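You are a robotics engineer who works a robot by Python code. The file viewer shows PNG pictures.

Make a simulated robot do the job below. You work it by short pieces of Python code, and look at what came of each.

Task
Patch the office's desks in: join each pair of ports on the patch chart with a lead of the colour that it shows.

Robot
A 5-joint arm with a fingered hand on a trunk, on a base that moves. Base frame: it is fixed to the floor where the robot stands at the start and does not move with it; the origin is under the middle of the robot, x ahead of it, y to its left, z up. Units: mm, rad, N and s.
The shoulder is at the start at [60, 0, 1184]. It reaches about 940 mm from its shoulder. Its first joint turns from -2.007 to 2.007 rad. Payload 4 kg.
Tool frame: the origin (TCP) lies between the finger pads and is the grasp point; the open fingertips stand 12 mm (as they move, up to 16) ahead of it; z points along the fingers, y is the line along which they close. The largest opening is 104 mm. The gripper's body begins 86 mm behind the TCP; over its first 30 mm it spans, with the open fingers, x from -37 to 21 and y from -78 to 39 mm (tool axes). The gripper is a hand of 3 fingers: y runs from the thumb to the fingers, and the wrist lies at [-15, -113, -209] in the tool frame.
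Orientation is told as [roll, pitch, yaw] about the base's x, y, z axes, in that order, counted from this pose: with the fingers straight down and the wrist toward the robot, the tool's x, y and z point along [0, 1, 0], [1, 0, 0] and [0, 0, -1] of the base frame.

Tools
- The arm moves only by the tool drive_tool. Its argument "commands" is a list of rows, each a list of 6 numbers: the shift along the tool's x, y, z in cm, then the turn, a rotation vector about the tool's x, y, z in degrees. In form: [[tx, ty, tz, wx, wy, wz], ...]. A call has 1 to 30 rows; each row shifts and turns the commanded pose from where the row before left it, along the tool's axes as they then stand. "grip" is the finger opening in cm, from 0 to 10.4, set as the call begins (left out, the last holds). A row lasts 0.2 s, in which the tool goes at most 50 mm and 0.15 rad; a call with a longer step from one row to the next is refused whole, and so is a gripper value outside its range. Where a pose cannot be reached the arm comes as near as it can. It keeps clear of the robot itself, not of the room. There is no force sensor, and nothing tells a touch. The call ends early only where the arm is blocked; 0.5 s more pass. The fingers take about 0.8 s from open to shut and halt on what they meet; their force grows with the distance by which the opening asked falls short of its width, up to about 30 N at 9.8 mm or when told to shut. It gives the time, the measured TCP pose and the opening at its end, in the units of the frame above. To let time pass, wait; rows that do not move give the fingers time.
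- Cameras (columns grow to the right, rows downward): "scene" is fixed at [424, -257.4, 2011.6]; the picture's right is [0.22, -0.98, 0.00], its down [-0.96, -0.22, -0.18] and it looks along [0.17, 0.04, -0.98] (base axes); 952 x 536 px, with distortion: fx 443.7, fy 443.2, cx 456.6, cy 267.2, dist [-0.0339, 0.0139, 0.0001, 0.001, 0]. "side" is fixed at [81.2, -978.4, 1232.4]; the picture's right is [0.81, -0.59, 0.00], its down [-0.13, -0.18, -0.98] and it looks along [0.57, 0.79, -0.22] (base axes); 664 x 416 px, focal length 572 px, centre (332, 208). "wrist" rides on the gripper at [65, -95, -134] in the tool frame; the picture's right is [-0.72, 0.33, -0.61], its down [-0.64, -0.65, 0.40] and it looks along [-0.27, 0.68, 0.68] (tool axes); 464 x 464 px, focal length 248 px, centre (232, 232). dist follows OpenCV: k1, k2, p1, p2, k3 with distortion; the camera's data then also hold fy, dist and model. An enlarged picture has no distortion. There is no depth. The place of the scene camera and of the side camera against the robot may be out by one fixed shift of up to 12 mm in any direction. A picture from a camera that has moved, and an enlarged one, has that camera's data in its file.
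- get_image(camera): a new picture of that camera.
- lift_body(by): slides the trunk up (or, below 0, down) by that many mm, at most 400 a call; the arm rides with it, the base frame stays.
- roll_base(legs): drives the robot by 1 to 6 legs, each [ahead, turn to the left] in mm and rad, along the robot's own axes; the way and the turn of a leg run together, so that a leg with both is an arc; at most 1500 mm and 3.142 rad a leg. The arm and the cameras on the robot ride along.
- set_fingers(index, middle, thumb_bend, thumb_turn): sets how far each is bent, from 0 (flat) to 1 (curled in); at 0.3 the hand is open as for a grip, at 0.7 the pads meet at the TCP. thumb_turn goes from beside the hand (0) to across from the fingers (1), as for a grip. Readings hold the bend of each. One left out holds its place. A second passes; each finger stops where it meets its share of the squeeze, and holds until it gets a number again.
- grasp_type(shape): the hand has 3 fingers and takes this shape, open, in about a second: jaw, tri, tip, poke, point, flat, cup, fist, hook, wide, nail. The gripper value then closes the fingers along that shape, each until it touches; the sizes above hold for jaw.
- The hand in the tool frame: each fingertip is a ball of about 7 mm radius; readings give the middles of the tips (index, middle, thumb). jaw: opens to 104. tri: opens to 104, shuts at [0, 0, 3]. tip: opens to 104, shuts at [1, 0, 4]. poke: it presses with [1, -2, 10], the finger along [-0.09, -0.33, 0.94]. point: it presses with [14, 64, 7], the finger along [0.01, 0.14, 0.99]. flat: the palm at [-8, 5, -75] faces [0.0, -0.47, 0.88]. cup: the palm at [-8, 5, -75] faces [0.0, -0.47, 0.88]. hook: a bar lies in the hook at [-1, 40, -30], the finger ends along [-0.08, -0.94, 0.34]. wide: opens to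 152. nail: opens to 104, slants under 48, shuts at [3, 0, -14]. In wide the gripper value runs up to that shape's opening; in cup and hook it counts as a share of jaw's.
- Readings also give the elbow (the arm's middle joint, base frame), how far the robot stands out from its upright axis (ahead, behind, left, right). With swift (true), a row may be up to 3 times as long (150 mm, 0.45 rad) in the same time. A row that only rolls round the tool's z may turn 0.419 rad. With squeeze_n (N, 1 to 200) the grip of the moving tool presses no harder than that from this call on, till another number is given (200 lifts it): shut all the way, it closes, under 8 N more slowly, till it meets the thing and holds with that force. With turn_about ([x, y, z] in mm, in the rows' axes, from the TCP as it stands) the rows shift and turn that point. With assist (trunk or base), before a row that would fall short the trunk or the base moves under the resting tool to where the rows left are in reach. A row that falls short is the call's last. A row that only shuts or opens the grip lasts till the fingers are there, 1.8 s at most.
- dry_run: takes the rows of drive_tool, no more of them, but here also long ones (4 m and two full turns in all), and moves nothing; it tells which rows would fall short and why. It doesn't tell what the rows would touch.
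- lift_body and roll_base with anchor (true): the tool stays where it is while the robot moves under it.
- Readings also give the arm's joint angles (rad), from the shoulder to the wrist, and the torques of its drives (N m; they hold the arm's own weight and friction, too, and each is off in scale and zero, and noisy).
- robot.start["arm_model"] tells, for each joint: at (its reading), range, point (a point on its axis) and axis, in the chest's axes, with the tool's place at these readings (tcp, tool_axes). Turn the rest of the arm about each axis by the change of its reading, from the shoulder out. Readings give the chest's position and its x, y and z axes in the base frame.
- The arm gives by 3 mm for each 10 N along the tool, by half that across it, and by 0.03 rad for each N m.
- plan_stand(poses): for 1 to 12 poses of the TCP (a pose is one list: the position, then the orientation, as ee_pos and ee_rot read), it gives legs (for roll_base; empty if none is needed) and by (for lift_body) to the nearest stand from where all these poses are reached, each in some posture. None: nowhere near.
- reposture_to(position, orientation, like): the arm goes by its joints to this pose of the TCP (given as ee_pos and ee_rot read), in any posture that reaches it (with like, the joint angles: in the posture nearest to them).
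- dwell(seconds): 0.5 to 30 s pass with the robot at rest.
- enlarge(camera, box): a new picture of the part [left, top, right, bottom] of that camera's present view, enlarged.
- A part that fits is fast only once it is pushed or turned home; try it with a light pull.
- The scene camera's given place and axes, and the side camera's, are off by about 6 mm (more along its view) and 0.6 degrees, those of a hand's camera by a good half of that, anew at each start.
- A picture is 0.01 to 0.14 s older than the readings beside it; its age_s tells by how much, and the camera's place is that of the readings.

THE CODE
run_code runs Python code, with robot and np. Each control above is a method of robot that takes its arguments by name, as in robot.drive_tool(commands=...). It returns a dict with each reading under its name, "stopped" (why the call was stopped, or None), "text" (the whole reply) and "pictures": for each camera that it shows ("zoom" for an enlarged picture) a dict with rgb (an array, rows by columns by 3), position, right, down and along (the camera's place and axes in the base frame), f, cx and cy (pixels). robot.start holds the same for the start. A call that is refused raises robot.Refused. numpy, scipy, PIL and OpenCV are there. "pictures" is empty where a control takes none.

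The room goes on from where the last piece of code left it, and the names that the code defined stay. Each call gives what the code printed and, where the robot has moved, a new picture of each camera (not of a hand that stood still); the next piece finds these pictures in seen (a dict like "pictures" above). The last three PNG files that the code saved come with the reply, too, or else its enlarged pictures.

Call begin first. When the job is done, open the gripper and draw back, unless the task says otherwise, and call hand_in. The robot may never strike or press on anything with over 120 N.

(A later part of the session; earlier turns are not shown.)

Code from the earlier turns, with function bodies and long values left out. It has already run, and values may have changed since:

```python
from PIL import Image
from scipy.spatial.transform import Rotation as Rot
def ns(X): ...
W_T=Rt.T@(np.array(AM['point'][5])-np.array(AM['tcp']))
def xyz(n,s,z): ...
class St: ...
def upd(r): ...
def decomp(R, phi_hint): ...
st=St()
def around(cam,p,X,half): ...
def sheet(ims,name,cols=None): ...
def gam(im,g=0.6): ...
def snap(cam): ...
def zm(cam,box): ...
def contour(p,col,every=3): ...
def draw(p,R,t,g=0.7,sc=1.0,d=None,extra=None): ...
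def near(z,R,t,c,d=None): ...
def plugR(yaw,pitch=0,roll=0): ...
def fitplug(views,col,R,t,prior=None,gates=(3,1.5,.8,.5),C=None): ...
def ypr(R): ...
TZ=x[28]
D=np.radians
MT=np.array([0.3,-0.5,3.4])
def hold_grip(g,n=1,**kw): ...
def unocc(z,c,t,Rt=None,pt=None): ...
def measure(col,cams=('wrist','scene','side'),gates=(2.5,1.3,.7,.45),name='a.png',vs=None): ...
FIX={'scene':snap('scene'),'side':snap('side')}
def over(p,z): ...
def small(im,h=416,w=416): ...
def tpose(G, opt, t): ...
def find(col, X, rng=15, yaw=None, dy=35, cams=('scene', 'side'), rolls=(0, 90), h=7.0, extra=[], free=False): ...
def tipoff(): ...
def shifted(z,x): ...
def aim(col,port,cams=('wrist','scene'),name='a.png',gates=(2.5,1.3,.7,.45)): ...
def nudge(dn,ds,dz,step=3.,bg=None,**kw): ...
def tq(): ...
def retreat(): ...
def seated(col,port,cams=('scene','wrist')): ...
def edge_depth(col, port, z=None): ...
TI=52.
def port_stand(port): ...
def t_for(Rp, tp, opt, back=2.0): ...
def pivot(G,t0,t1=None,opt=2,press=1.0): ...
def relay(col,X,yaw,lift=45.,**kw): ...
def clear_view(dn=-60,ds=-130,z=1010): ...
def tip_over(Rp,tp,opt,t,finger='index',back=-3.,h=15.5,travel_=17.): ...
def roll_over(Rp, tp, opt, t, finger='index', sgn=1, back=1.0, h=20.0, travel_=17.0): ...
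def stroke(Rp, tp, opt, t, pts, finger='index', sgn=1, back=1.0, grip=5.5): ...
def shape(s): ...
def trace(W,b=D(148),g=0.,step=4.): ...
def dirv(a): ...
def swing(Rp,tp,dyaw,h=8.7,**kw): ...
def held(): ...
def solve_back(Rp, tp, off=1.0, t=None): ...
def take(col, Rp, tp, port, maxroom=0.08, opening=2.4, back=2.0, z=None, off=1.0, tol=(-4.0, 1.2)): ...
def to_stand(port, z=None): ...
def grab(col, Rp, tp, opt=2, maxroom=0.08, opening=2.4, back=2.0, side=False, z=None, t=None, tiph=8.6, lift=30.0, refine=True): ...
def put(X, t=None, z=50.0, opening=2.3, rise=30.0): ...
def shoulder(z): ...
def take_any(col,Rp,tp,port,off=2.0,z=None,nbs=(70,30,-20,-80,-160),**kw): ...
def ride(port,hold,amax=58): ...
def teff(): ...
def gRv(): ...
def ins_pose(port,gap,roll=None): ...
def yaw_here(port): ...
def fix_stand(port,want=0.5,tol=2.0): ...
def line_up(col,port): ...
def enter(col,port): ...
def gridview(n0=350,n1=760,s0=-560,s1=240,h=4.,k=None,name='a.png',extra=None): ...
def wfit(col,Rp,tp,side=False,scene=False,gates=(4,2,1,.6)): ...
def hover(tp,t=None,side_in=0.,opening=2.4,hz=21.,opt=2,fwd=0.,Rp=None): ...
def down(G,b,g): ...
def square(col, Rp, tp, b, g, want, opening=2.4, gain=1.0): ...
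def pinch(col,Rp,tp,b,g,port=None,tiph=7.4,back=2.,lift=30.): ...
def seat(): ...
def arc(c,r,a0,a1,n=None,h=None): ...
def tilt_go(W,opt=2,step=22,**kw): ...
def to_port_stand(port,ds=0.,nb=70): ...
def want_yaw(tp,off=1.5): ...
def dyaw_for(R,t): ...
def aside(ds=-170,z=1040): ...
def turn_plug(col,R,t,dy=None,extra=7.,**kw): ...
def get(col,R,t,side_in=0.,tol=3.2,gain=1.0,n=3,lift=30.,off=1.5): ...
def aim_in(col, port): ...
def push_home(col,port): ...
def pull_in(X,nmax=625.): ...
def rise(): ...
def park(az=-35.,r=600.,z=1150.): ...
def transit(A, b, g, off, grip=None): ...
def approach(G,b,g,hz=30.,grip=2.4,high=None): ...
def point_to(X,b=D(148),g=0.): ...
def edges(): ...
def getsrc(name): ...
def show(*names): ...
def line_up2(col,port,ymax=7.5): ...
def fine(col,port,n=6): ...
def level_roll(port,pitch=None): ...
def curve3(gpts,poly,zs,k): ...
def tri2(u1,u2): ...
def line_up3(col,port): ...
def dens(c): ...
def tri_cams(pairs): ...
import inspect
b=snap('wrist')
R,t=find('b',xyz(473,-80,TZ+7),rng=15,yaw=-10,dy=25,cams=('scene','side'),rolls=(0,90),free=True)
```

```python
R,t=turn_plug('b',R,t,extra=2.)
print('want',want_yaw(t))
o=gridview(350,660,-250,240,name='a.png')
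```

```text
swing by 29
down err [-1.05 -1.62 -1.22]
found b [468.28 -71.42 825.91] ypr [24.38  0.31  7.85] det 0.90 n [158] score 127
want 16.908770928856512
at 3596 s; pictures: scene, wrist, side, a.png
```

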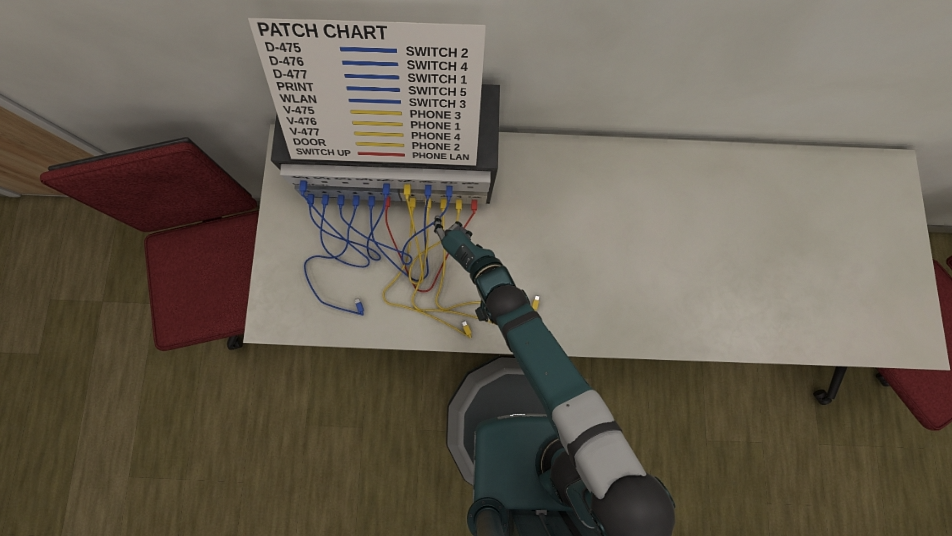

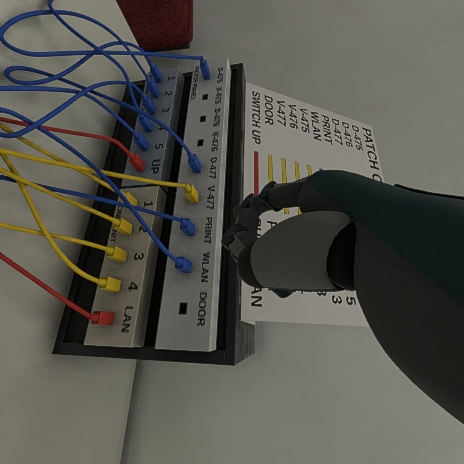

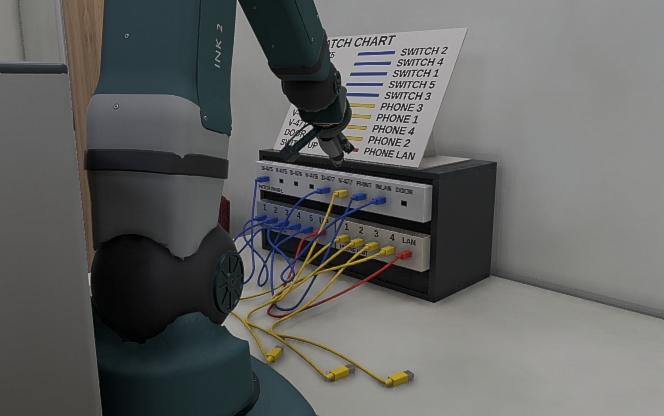

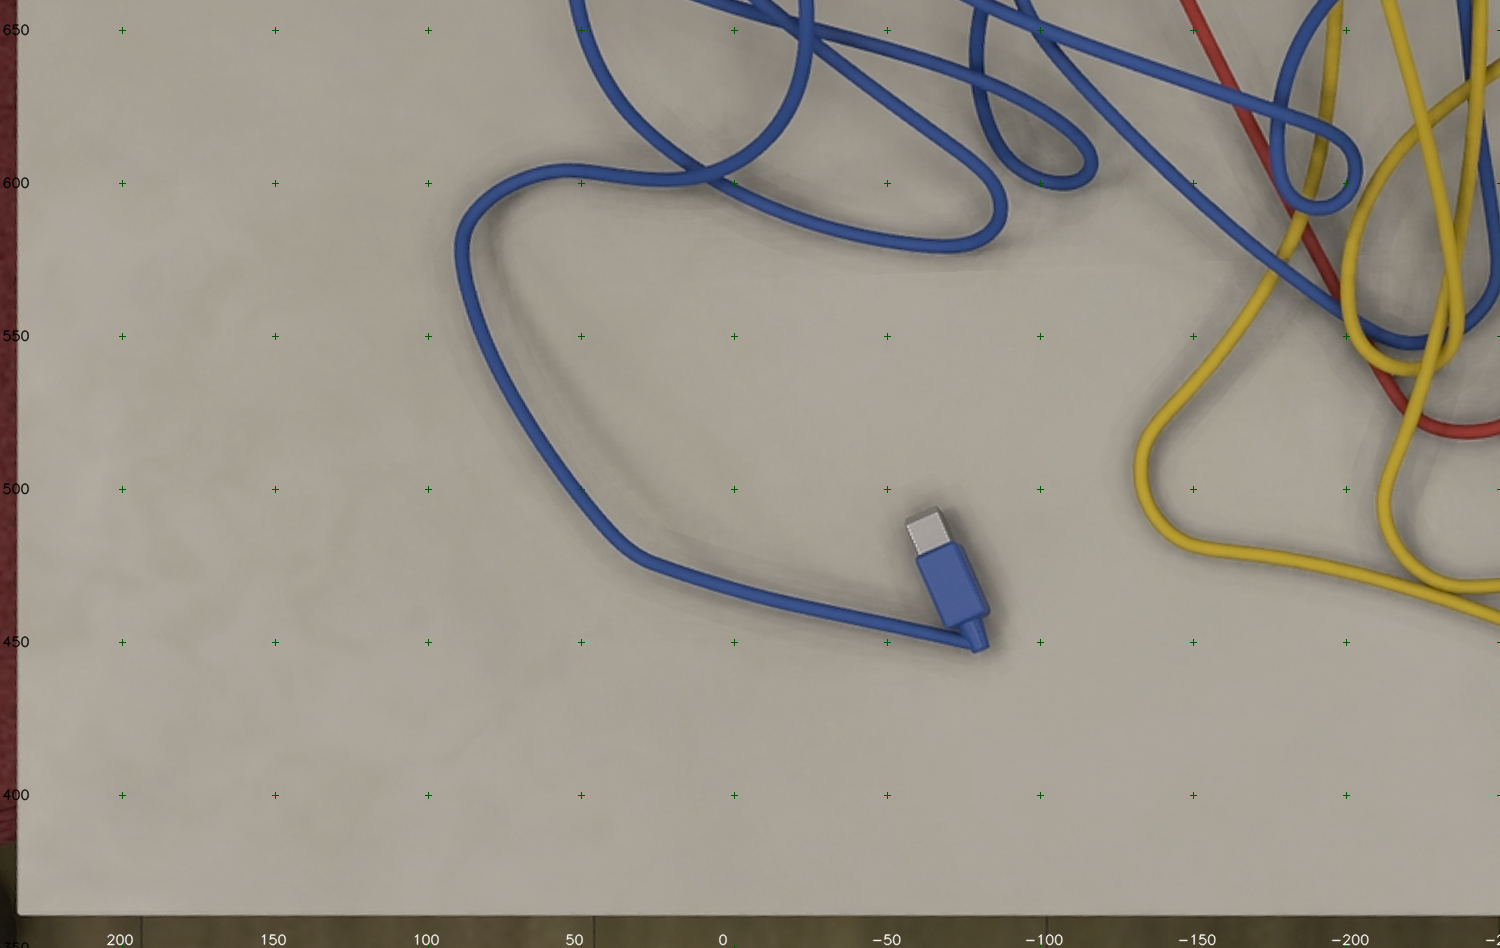

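```python
b,g,y=hover(t,fwd=9,Rp=R)
def freefit(col,Rp,tp,cams=('wrist','scene')):
    vs=[around(c,snap(c) if c=='wrist' else FIX[c],tp,45 if c=='wrist' else 25) for c in cams]
    C=[unocc(z,contour(z,col)[0],tp) for z in vs]
    R_,t_,CS,cov=fitplug(vs,col,Rp,tp,prior=lambda R,t:np.r_[(t-tp)/4,Rot.from_matrix(Rp.T@R).as_rotvec()/0.4],C=C,gates=(4,3,2,1,.6))
    print('free',ns(t_),'h %.1f'%(t_[2]-TZ),ypr(R_),[len(c) for c in CS]); sheet([small(draw(z,R_,t_,extra=c)) for z,c in zip(vs,CS)],'a.png')
    return R_,t_
R2,t2=freefit('b',R,t)
show('square')
```

```text
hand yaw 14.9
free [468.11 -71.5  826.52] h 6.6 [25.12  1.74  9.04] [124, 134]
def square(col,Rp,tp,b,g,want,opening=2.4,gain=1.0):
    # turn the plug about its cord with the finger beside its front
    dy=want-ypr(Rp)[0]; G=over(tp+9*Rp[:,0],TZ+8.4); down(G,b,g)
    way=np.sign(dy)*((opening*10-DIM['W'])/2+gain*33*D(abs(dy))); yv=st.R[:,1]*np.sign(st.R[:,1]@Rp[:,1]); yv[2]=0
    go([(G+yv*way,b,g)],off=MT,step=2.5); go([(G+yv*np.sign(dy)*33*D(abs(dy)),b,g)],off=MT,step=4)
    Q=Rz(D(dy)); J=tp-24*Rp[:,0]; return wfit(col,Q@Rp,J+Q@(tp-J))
at 3602 s; pictures: scene, wrist, side, a.png
```

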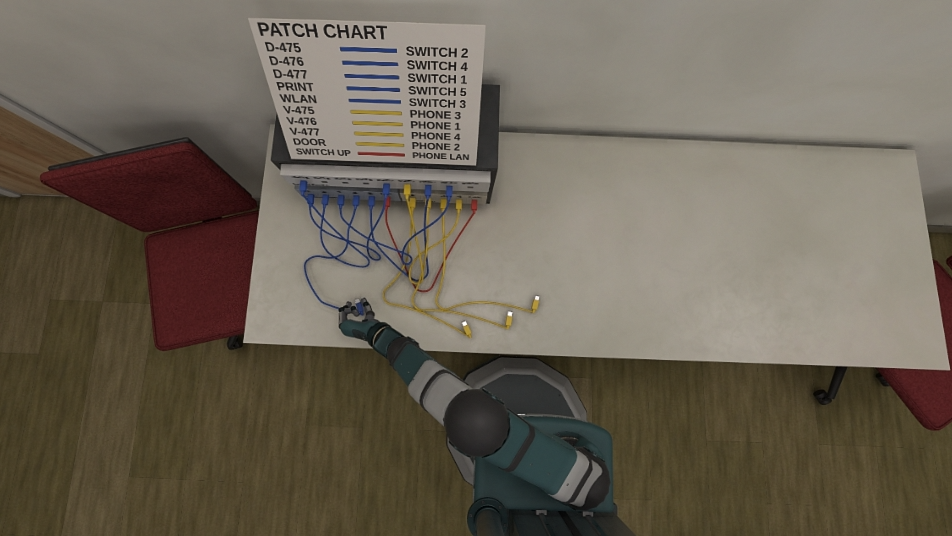

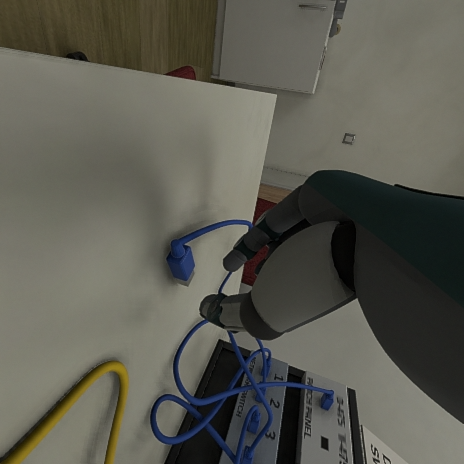

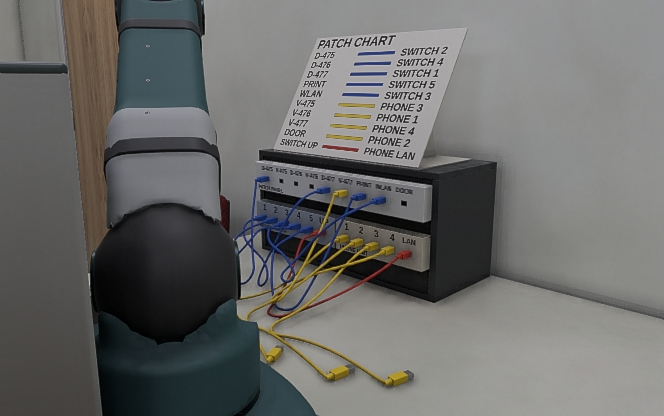

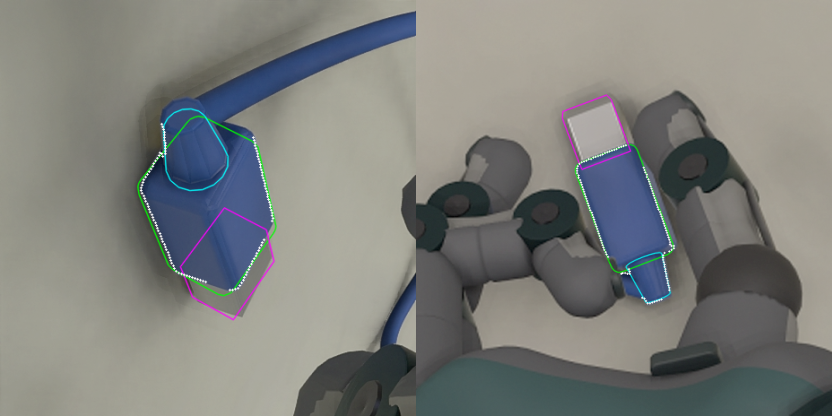

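```python
def multifit(col,Rp,tp,cams=('wrist','scene'),rolls=(-30,0,30,60,90,120)):
    vs=[around(c,snap(c) if c=='wrist' else FIX[c],tp,45 if c=='wrist' else 25) for c in cams]
    C=[unocc(z,contour(z,col)[0],tp) for z in vs]; res=[]
    for ro in rolls:
        R0=plugR(D(ypr(Rp)[0]),0,D(ro)); t0=over(tp,TZ+7.5)
        R_,t_,CS,cov=fitplug(vs,col,R0,t0,prior=lambda R,t:np.r_[(t-t0)/4,Rot.from_matrix(R0.T@R).as_rotvec()/0.4],C=C,gates=(4,3,2,1,.6))
        sc_=sum(np.exp(-(near(v,R_,t_,c)/0.3)**2).sum() for v,c in zip(vs,CS) if len(c)); res.append((sc_,R_,t_,CS))
        print(ro,'score %.0f'%sc_,ns(t_),'h %.1f'%(t_[2]-TZ),ypr(R_),[len(c) for c in CS])
    sc_,R_,t_,CS=max(res,key=lambda r:r[0]); sheet([small(draw(z,R_,t_,extra=c)) for z,c in zip(vs,CS)],'a.png')
    Image.fromarray(gam(vs[0]['rgb'],0.7)).resize((900,900),Image.LANCZOS).save('b.png')
    return R_,t_
R2,t2=multifit('b',R,t)
```

```text
-30 score 163 [468.11 -71.49 826.53] h 6.6 [25.11  1.7   9.04] [125, 135]
0 score 163 [468.11 -71.49 826.52] h 6.6 [25.13  1.7   9.04] [125, 135]
30 score 163 [468.11 -71.49 826.52] h 6.6 [25.12  1.72  9.04] [125, 135]
60 score 153 [468.03 -71.72 827.38] h 7.5 [23.94 -1.53 82.44] [84, 136]
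90 score 153 [468.03 -71.72 827.38] h 7.5 [23.94 -1.53 82.45] [84, 136]
120 score 130 [467.95 -71.28 825.12] h 5.2 [ 25.27   2.71 116.16] [54, 126]
at 3602 s; pictures: a.png, b.png
```

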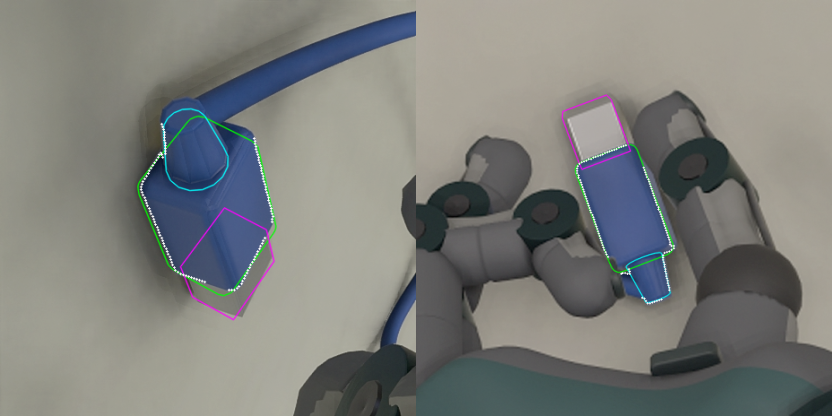

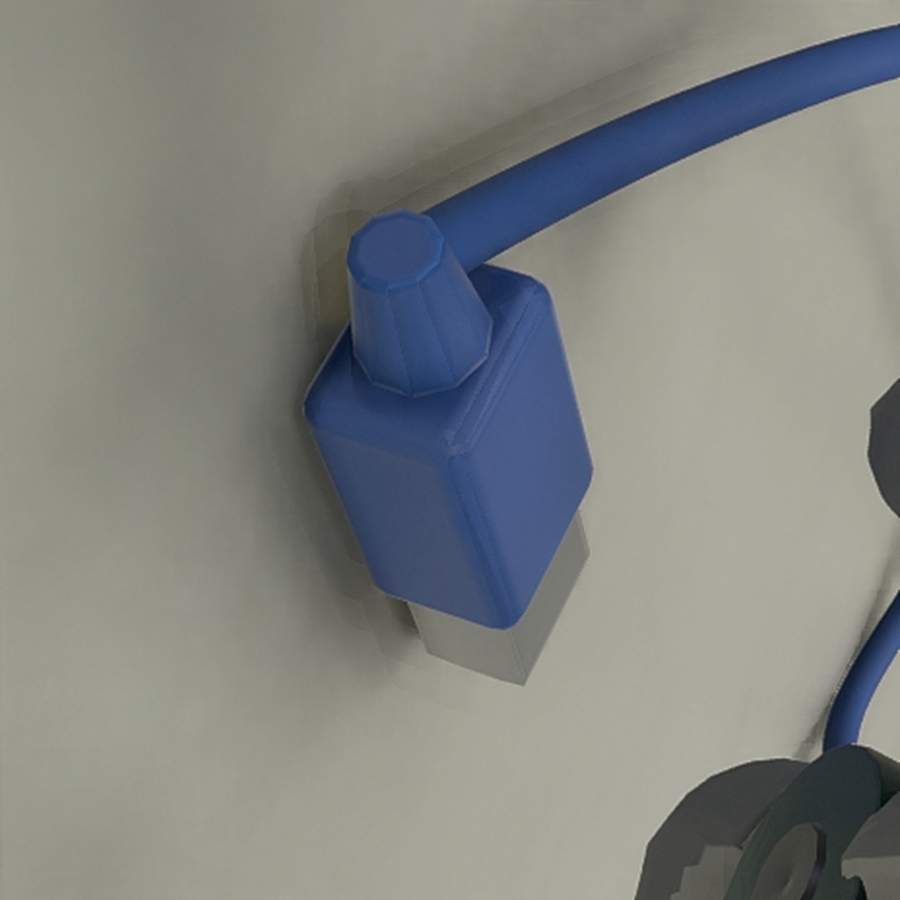

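```python
zw=around('wrist',snap('wrist'),t,45); zs=around('scene',FIX['scene'],t,25)
show('contour')
ims=[]
for ro,hh in ((0,5.9),(-8,7.0),(8,7.0)):
    R0=plugR(D(25),0,D(ro)); t0=xyz(468.0,-72.0,TZ+hh)
    ims+=[small(draw(zw,R0,t0)),small(draw(zs,R0,t0))]
sheet(ims,'a.png',2)
```

```text
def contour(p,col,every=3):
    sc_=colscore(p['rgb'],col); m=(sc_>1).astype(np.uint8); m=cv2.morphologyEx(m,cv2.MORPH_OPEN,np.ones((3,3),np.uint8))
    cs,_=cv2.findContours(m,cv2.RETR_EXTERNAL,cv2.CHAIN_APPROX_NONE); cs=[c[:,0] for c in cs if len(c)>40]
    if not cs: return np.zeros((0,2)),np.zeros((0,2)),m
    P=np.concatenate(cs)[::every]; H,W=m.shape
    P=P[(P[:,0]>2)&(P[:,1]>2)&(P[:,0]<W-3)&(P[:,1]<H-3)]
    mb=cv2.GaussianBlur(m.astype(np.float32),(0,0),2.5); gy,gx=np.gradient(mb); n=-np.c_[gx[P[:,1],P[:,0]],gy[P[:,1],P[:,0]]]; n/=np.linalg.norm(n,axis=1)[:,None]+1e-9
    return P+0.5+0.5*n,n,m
at 3602 s; pictures: a.png
```

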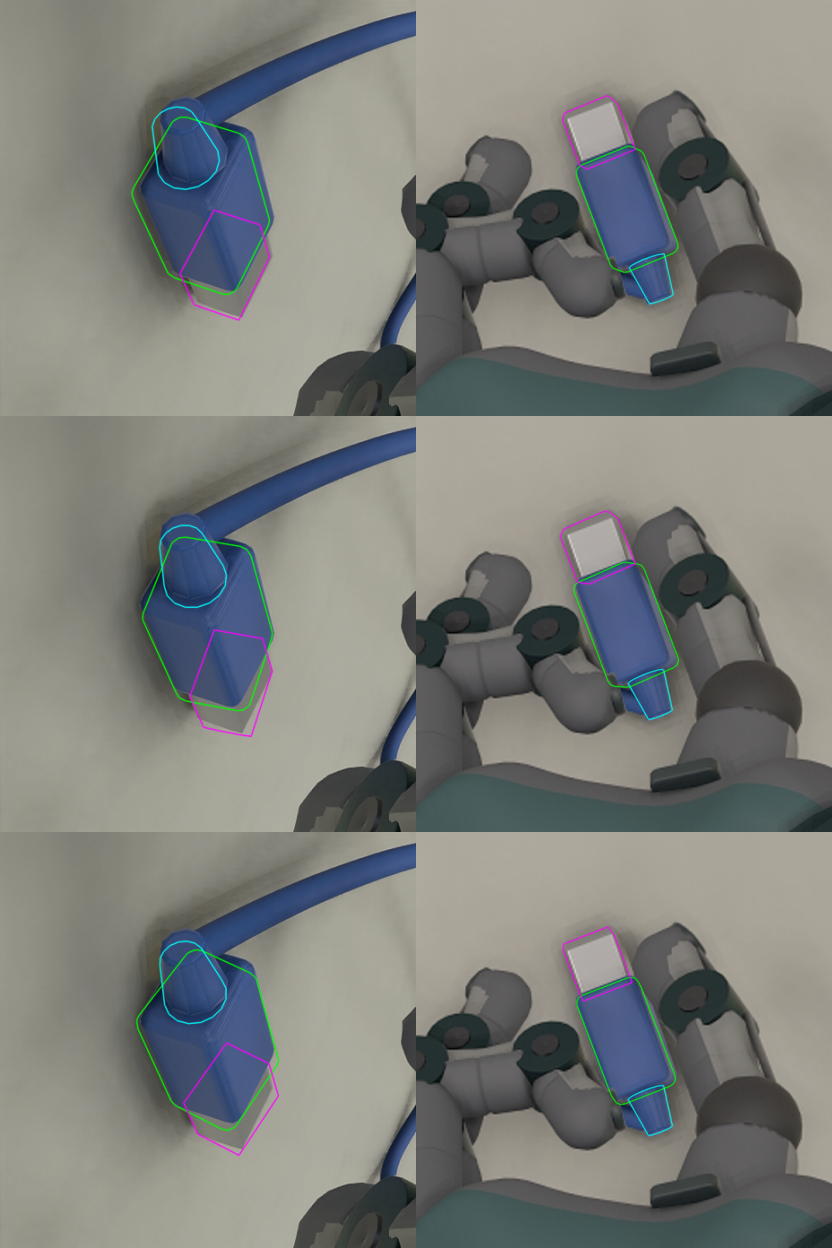

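```python
R=plugR(D(25)); t=xyz(468.0,-72.0,TZ+5.9)
R,t=square('b',R,t,b,g,16.5)
R2,t2=freefit('b',R,t); print('want',want_yaw(t2))
```

```text
Traceback (most recent call last):
  File "code278", line 2, in <module>
    R,t=square('b',R,t,b,g,16.5)
        ~~~~~~^^^^^^^^^^^^^^^^^^
RuntimeError: out of reach at [473.84 -68.72 840.32] q=[-0.94  1.8   0.    0.21  0.    2.84  0.43] D=906
at 3603 s; pictures: scene, wrist, side
```

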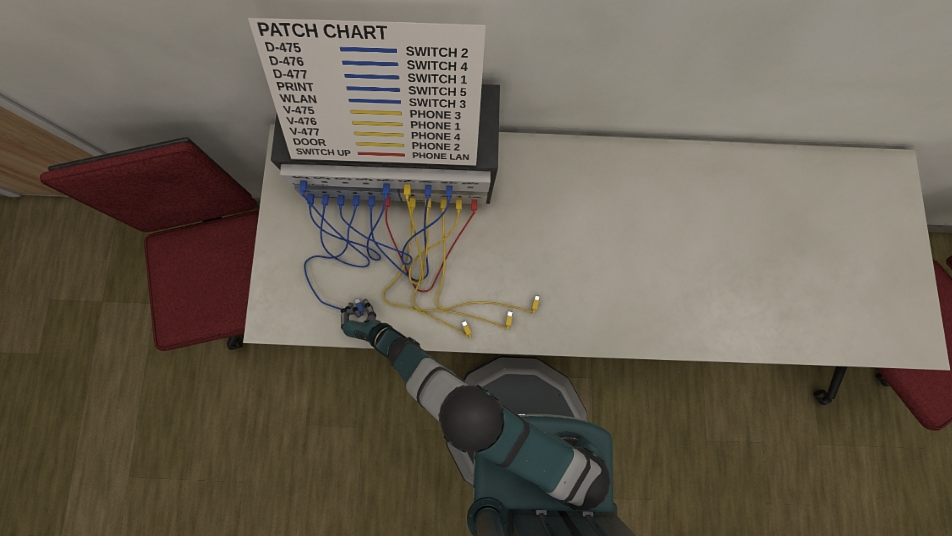

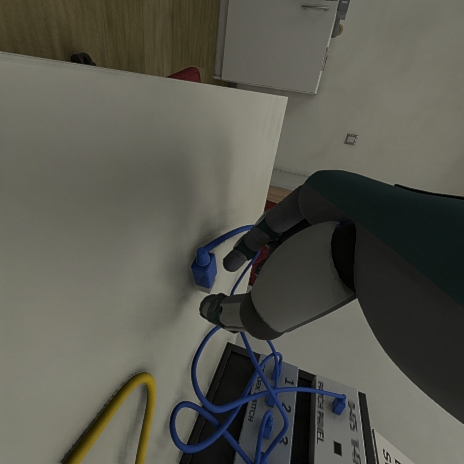

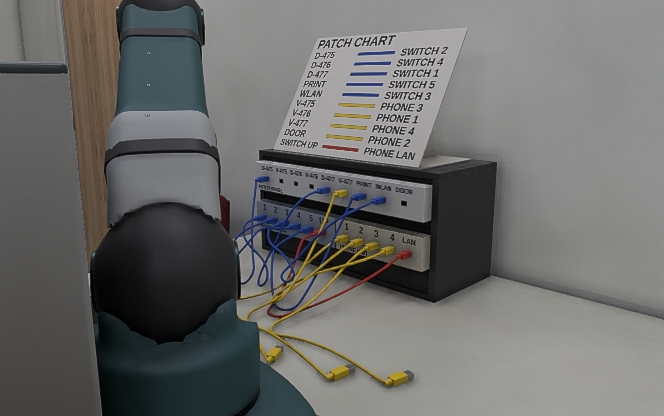

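```python
import types
def users(name):
    out=[]
    def has(co): 
        import dis
        for i in dis.get_instructions(co):
            if i.opname=='LOAD_GLOBAL' and i.argval==name: return True
        return any(has(c) for c in co.co_consts if isinstance(c,types.CodeType))
    for k,v in list(globals().items()):
        if isinstance(v,types.FunctionType) and has(v.__code__): out.append(k)
    return out
for nm in ['R0','t0','ims','zw','zs','ro','hh','W','J','a','b','g','w','o','z','a2','sc_','R2','t2','R','t','y','g_','nm','e']:
    print(nm,users(nm))
print(st.r['ee_pos'],st.r['ee_rot']); print(st.R)
```

```text
R0 ['rot2R', 'R2rot']
t0 []
ims []
zw []
zs []
ro []
hh []
W []
J []
a []
b []
g []
w []
o []
z []
a2 []
sc_ []
R2 []
t2 []
R []
t []
y []
g_ []
nm []
e []
[478.7, 13.0, 840.5] [-0.906, 0.0, 2.003]
[[-0.66 -0.32 -0.68]
 [ 0.6  -0.77 -0.22]
 [-0.45 -0.55  0.7 ]]
at 3603 s; pictures: none, as the robot has not moved
```

```python
R0=np.array([[0.,1,0],[1,0,0],[0,0,-1]])
print(users('rot2R'))
print(vars(st).keys())
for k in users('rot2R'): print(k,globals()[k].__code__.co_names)
```

```text
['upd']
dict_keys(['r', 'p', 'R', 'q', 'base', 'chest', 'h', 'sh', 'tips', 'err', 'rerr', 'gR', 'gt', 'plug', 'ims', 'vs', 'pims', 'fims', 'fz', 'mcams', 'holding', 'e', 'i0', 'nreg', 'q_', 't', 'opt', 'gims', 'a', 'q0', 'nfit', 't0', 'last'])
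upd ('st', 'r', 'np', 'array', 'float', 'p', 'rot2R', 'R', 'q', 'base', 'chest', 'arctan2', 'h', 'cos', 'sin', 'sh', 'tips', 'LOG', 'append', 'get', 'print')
at 3603 s; pictures: none, as the robot has not moved
```

```python
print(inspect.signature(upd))
r=robot.dwell(seconds=0.5); upd(r)
print(st.R, ns(st.p+st.R@MT), st.err, st.rerr)
v=st.p+st.R@W_T-st.sh; print(np.degrees(decomp(st.R,np.arctan2(v[1],v[0]))), np.degrees([b,g]))
R2,t2=freefit('b',R,t)
```

```text
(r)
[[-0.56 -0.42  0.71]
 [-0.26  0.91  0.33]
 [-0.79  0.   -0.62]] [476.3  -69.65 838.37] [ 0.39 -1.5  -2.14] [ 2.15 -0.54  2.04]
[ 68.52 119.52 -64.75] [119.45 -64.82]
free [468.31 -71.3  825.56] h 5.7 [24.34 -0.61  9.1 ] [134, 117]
at 3603 s; pictures: scene, wrist, side, a.png
```

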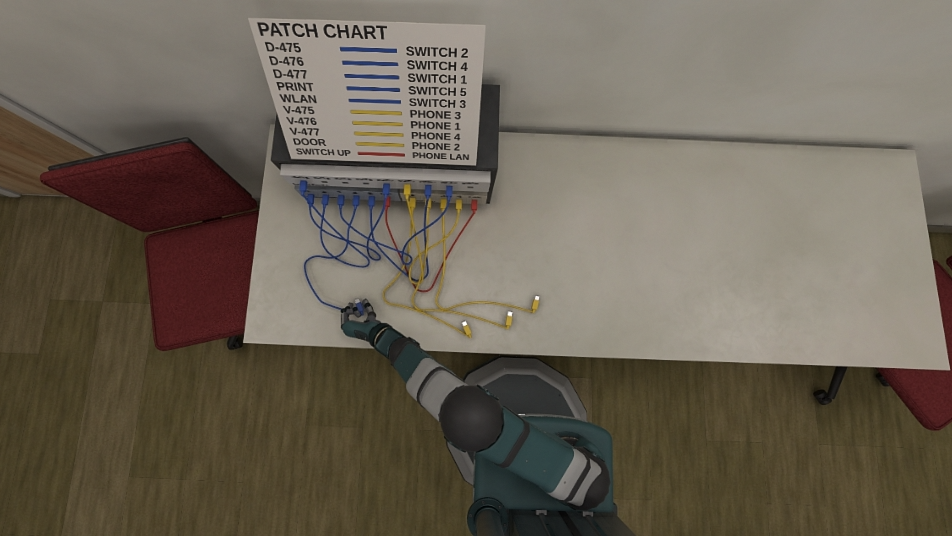

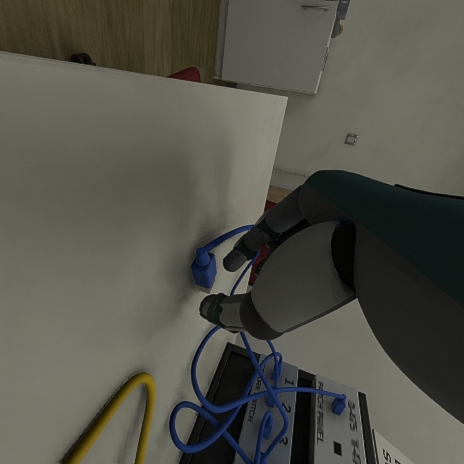

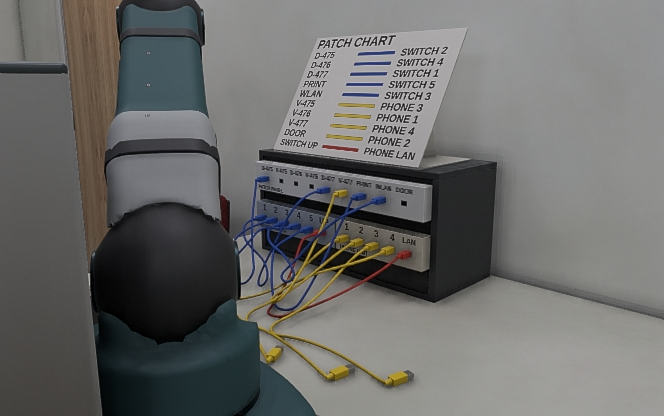

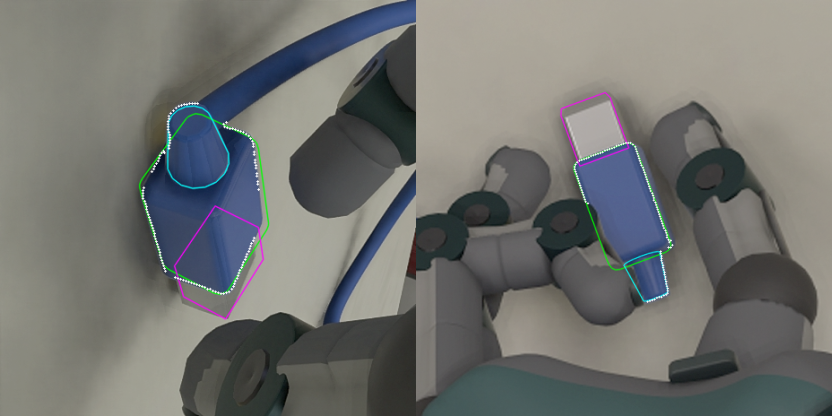

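```python
R=plugR(D(24.6)); t=xyz(468.2,-71.7,TZ+5.9)
R,t=square('b',R,t,b,g,16.5)
R2,t2=freefit('b',R,t); print('want',want_yaw(t2))
```

```text
down err [-0.29 -1.76 -0.84]
wfit [469.14 -73.33 825.16] [14.8  -0.62 -0.35] [184]
free [468.03 -74.23 825.41] h 5.5 [15.57 -0.36 -0.69] [179, 77]
want 16.7977547811182
at 3607 s; pictures: scene, wrist, side, a.png
```

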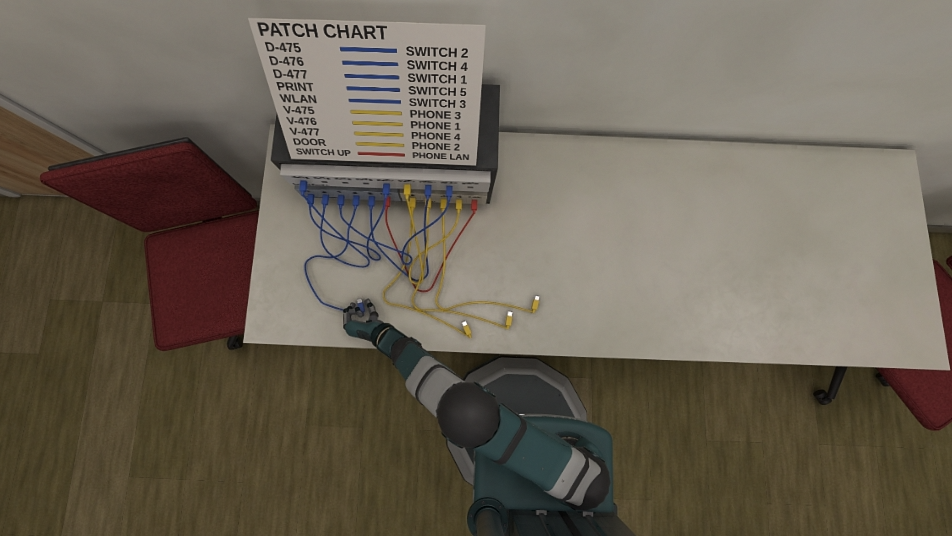

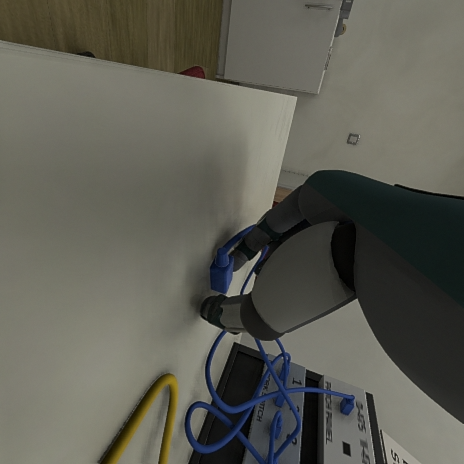

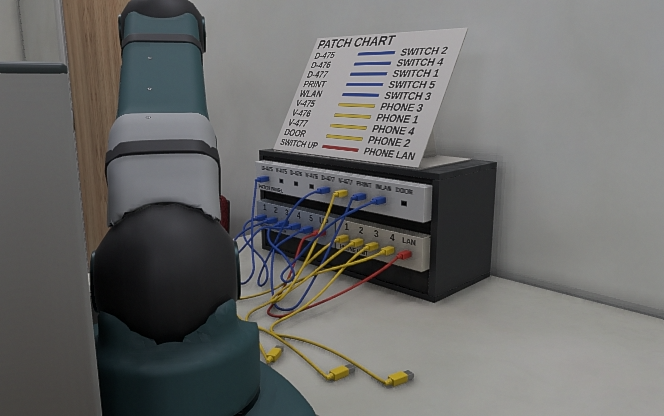

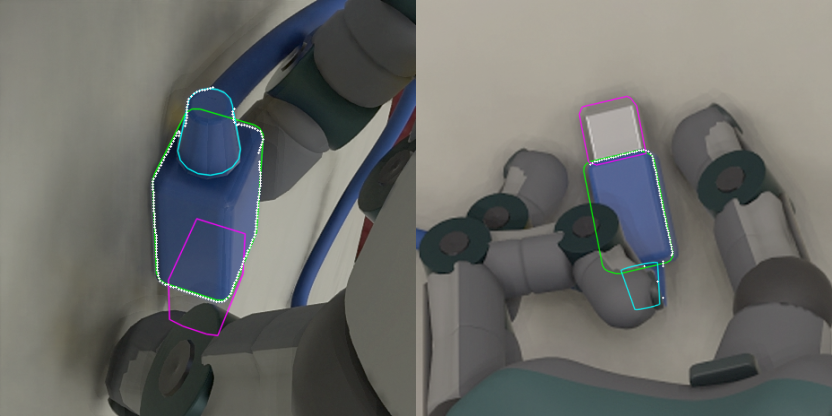

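```python
R,t=wfit('b',R2,t2,scene=True); b,g,y=tpose(t,2,TI); st.pims=st.pims[-1:]
pinch('b',R,t,b,g,lift=30.); sheet(st.pims,'b.png')
print(seat(), st.r['opening'])
```

```text
wfit [468.03 -74.22 825.41] [15.69 -0.36 -0.58] [181, 80]
err [ 0.3  -1.46 -0.14]
plug [463.7 -75.9 855.3] ypr [15.1 -1.1 -1.8] in tool [ 3.6 -0.1  2.8] ([105, 40], [0.17, 0.23])
seat: along 2.6, over the middle 1.4, skew -0.2, t_eff 50.7
seat: along 2.6, over the middle 1.4, skew -0.2, t_eff 50.7
(np.float64(2.558506167174029), np.float64(1.438607589119218), np.float64(-0.20460980465991338)) 7.5
at 3612 s; pictures: scene, wrist, side, b.png
```

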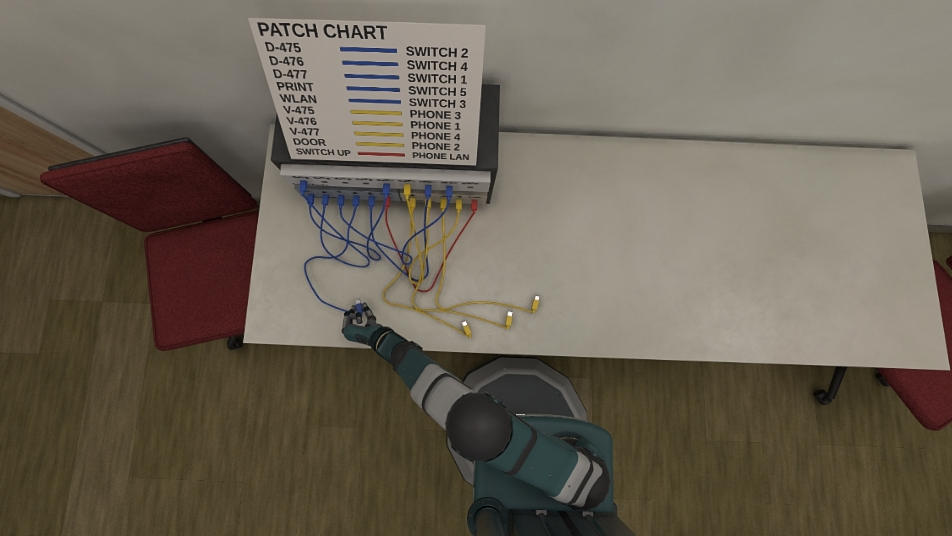

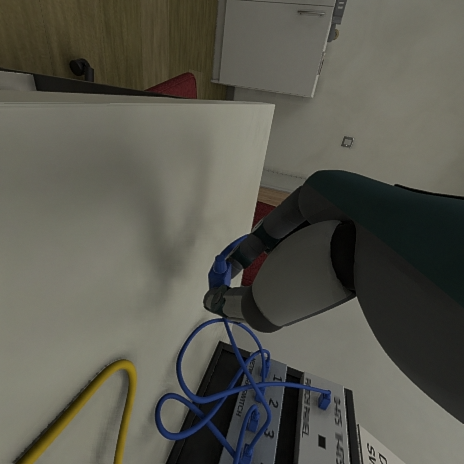

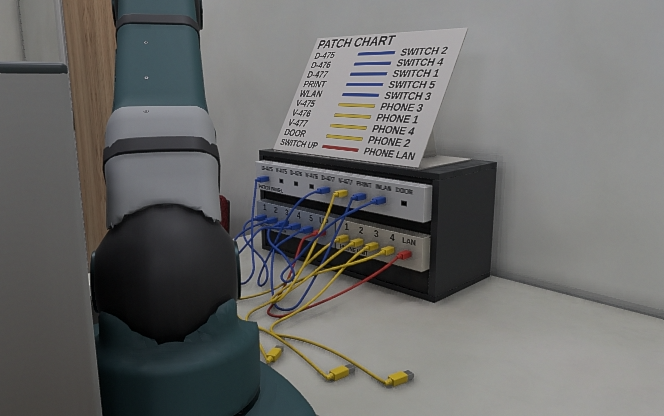

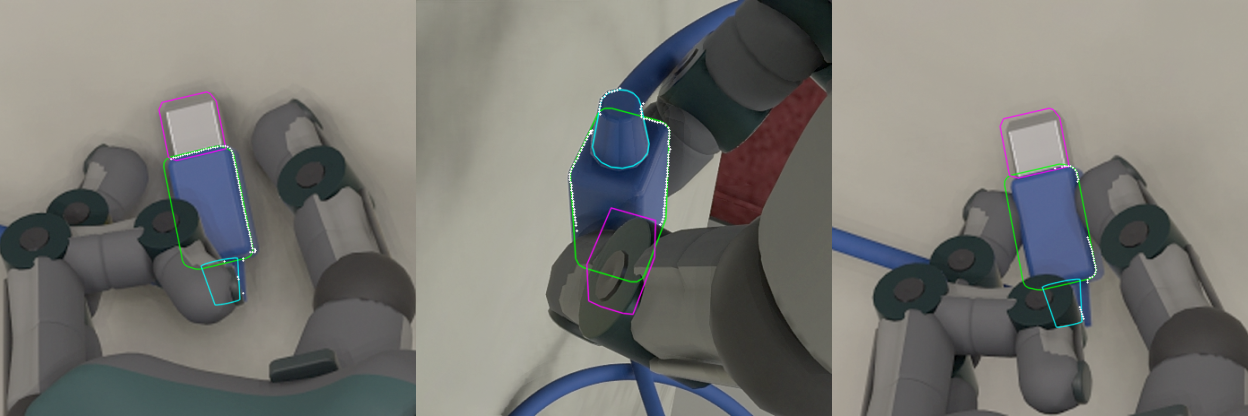

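```python
hold_grip(0,1,squeeze_n=15)
tilt_go([(470,-75,120,52),(500,-70,200,52),(600,-60,215,52)],step=14)
print(held()); measure('b',cams=('wrist','scene'),name=None); seat()
Image.fromarray(snap('wrist')['rgb']).resize((928,928)).save('a.png')
a=zm('side',(200,140,420,320)); Image.fromarray(a['rgb']).save('b.png')
```

```text
True
plug [ 596.9  -60.  1033.6] ypr [ 2.4 -2.7  1.6] in tool [ 4.  -0.9  2.1] ([105, 70], [0.19, 0.26])
seat: along 3.0, over the middle 1.8, skew -4.4, t_eff 49.4
at 3617 s; pictures: scene, wrist, side, a.png, b.png
```

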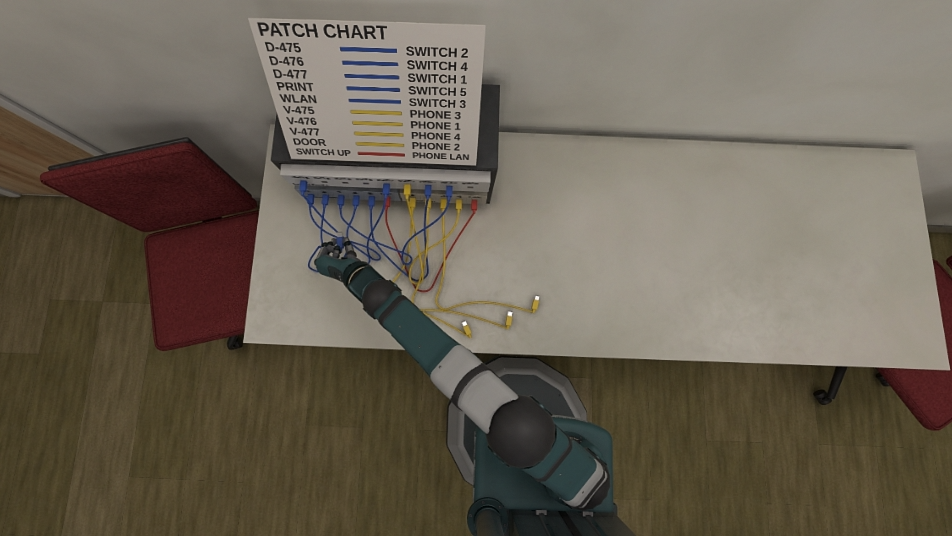

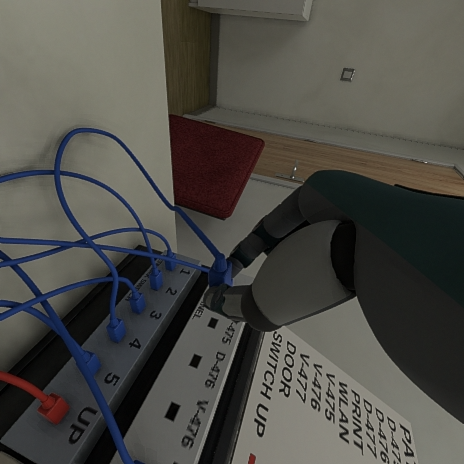

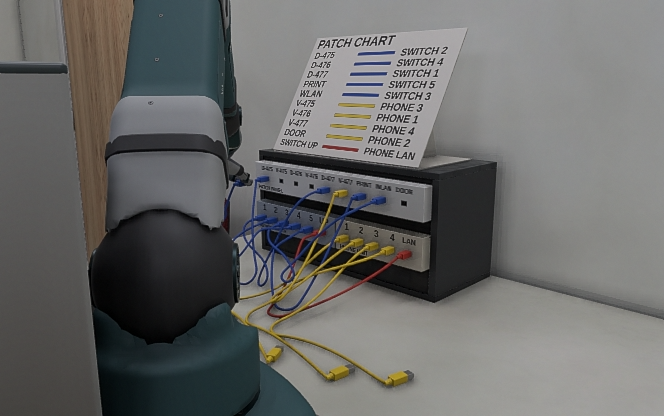

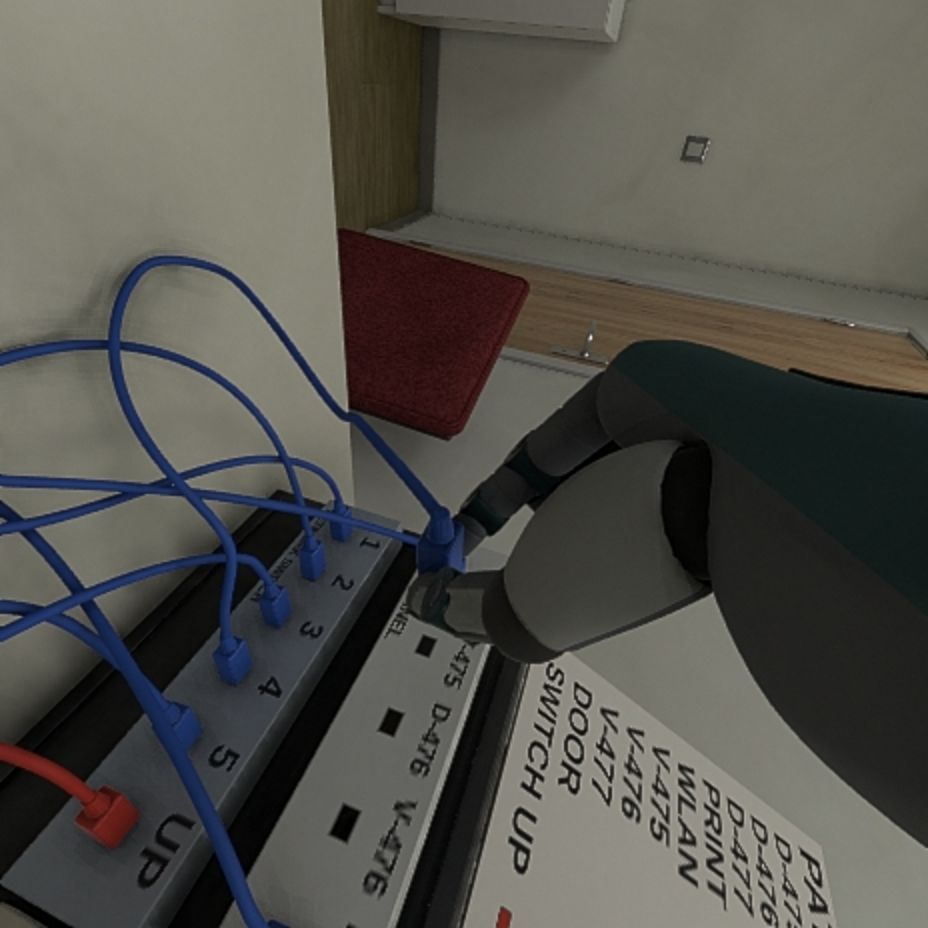

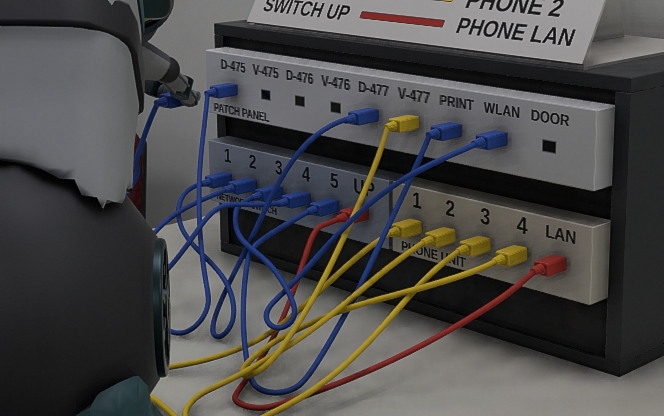

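```python
tilt_go([(670,-53,205,52)],step=10)
measure('b',cams=('wrist','scene'),name=None); seat()
show('yaw_here'); show('fine'); show('aim')
try: print(yaw_here('D476'))
except Exception as ex: print(ex)
```

```text
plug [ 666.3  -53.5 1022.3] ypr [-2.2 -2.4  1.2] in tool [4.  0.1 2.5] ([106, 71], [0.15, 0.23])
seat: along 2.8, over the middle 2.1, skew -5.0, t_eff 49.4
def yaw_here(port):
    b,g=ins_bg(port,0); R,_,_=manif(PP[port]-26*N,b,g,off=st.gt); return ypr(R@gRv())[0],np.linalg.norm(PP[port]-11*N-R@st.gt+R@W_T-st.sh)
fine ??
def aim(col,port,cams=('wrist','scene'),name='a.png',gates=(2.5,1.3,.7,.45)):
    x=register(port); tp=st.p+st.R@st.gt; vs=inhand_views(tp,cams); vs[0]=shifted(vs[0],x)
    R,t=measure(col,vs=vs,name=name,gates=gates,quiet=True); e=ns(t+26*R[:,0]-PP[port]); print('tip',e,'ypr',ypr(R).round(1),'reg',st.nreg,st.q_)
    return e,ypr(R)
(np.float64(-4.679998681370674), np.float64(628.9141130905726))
at 3619 s; pictures: scene, wrist, side, 4496_zoom.png, 4497_zoom.png
```

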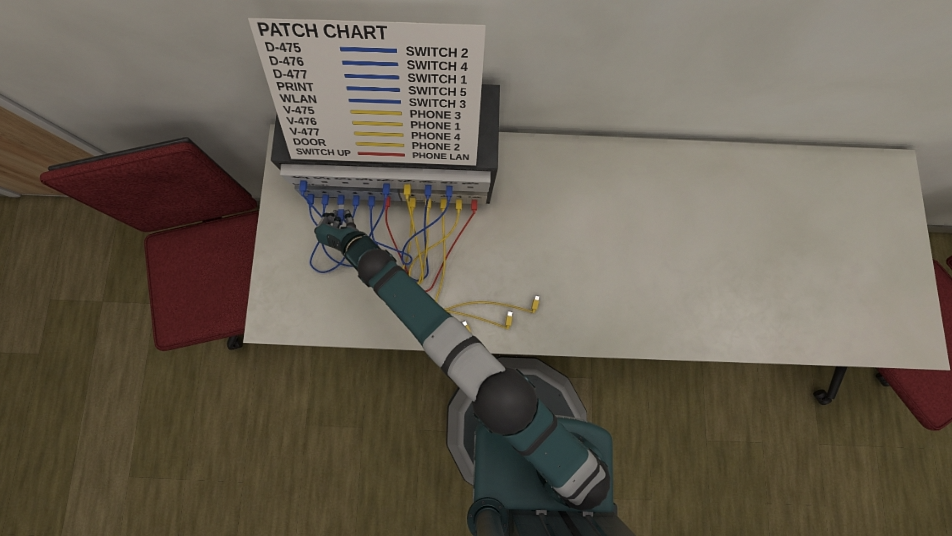

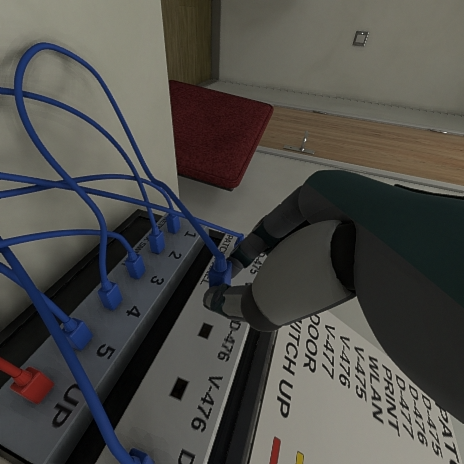

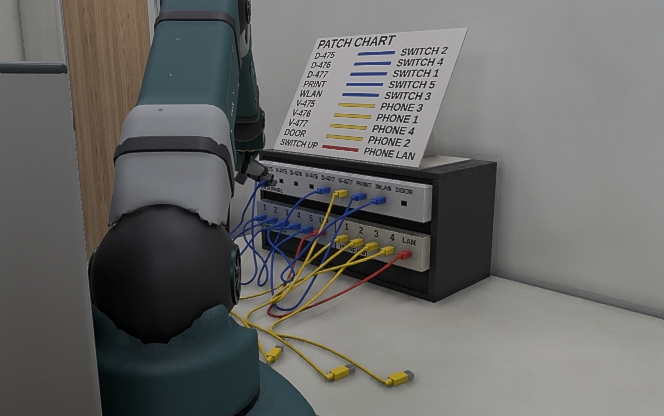

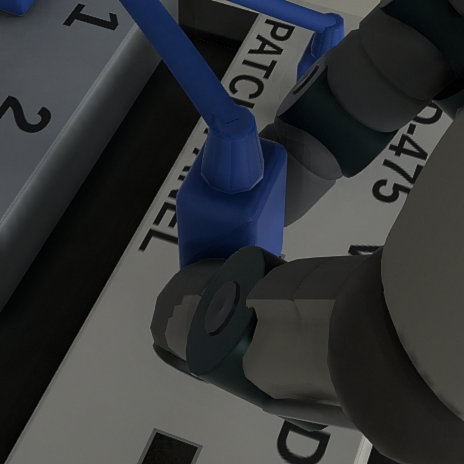

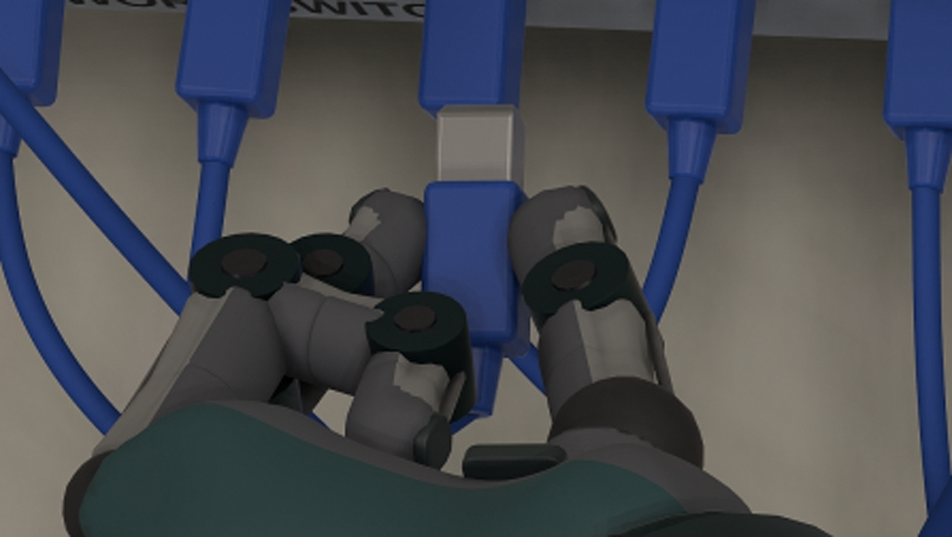

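```python
line_up3('b','D476')
```

```text
tip [-13.09   2.59  -0.74] ypr [ 2.7 -0.8 -1.7] reg 1 ([104, 82], [0.11, 0.12])
tip [-13.08   2.63  -0.7 ] ypr [ 2.7 -0.9 -1.7] reg 1 ([103, 82], [0.11, 0.12])
tip [-4.1   0.98 -0.28] ypr [ 2.4 -0.9 -2.3] reg 1 ([101, 78], [0.13, 0.1])
tip [-2.16 -0.33 -0.4 ] ypr [ 2.1 -1.  -2.1] reg 1 ([103, 84], [0.11, 0.13])
at 3624 s; pictures: scene, wrist, side, a.png
```

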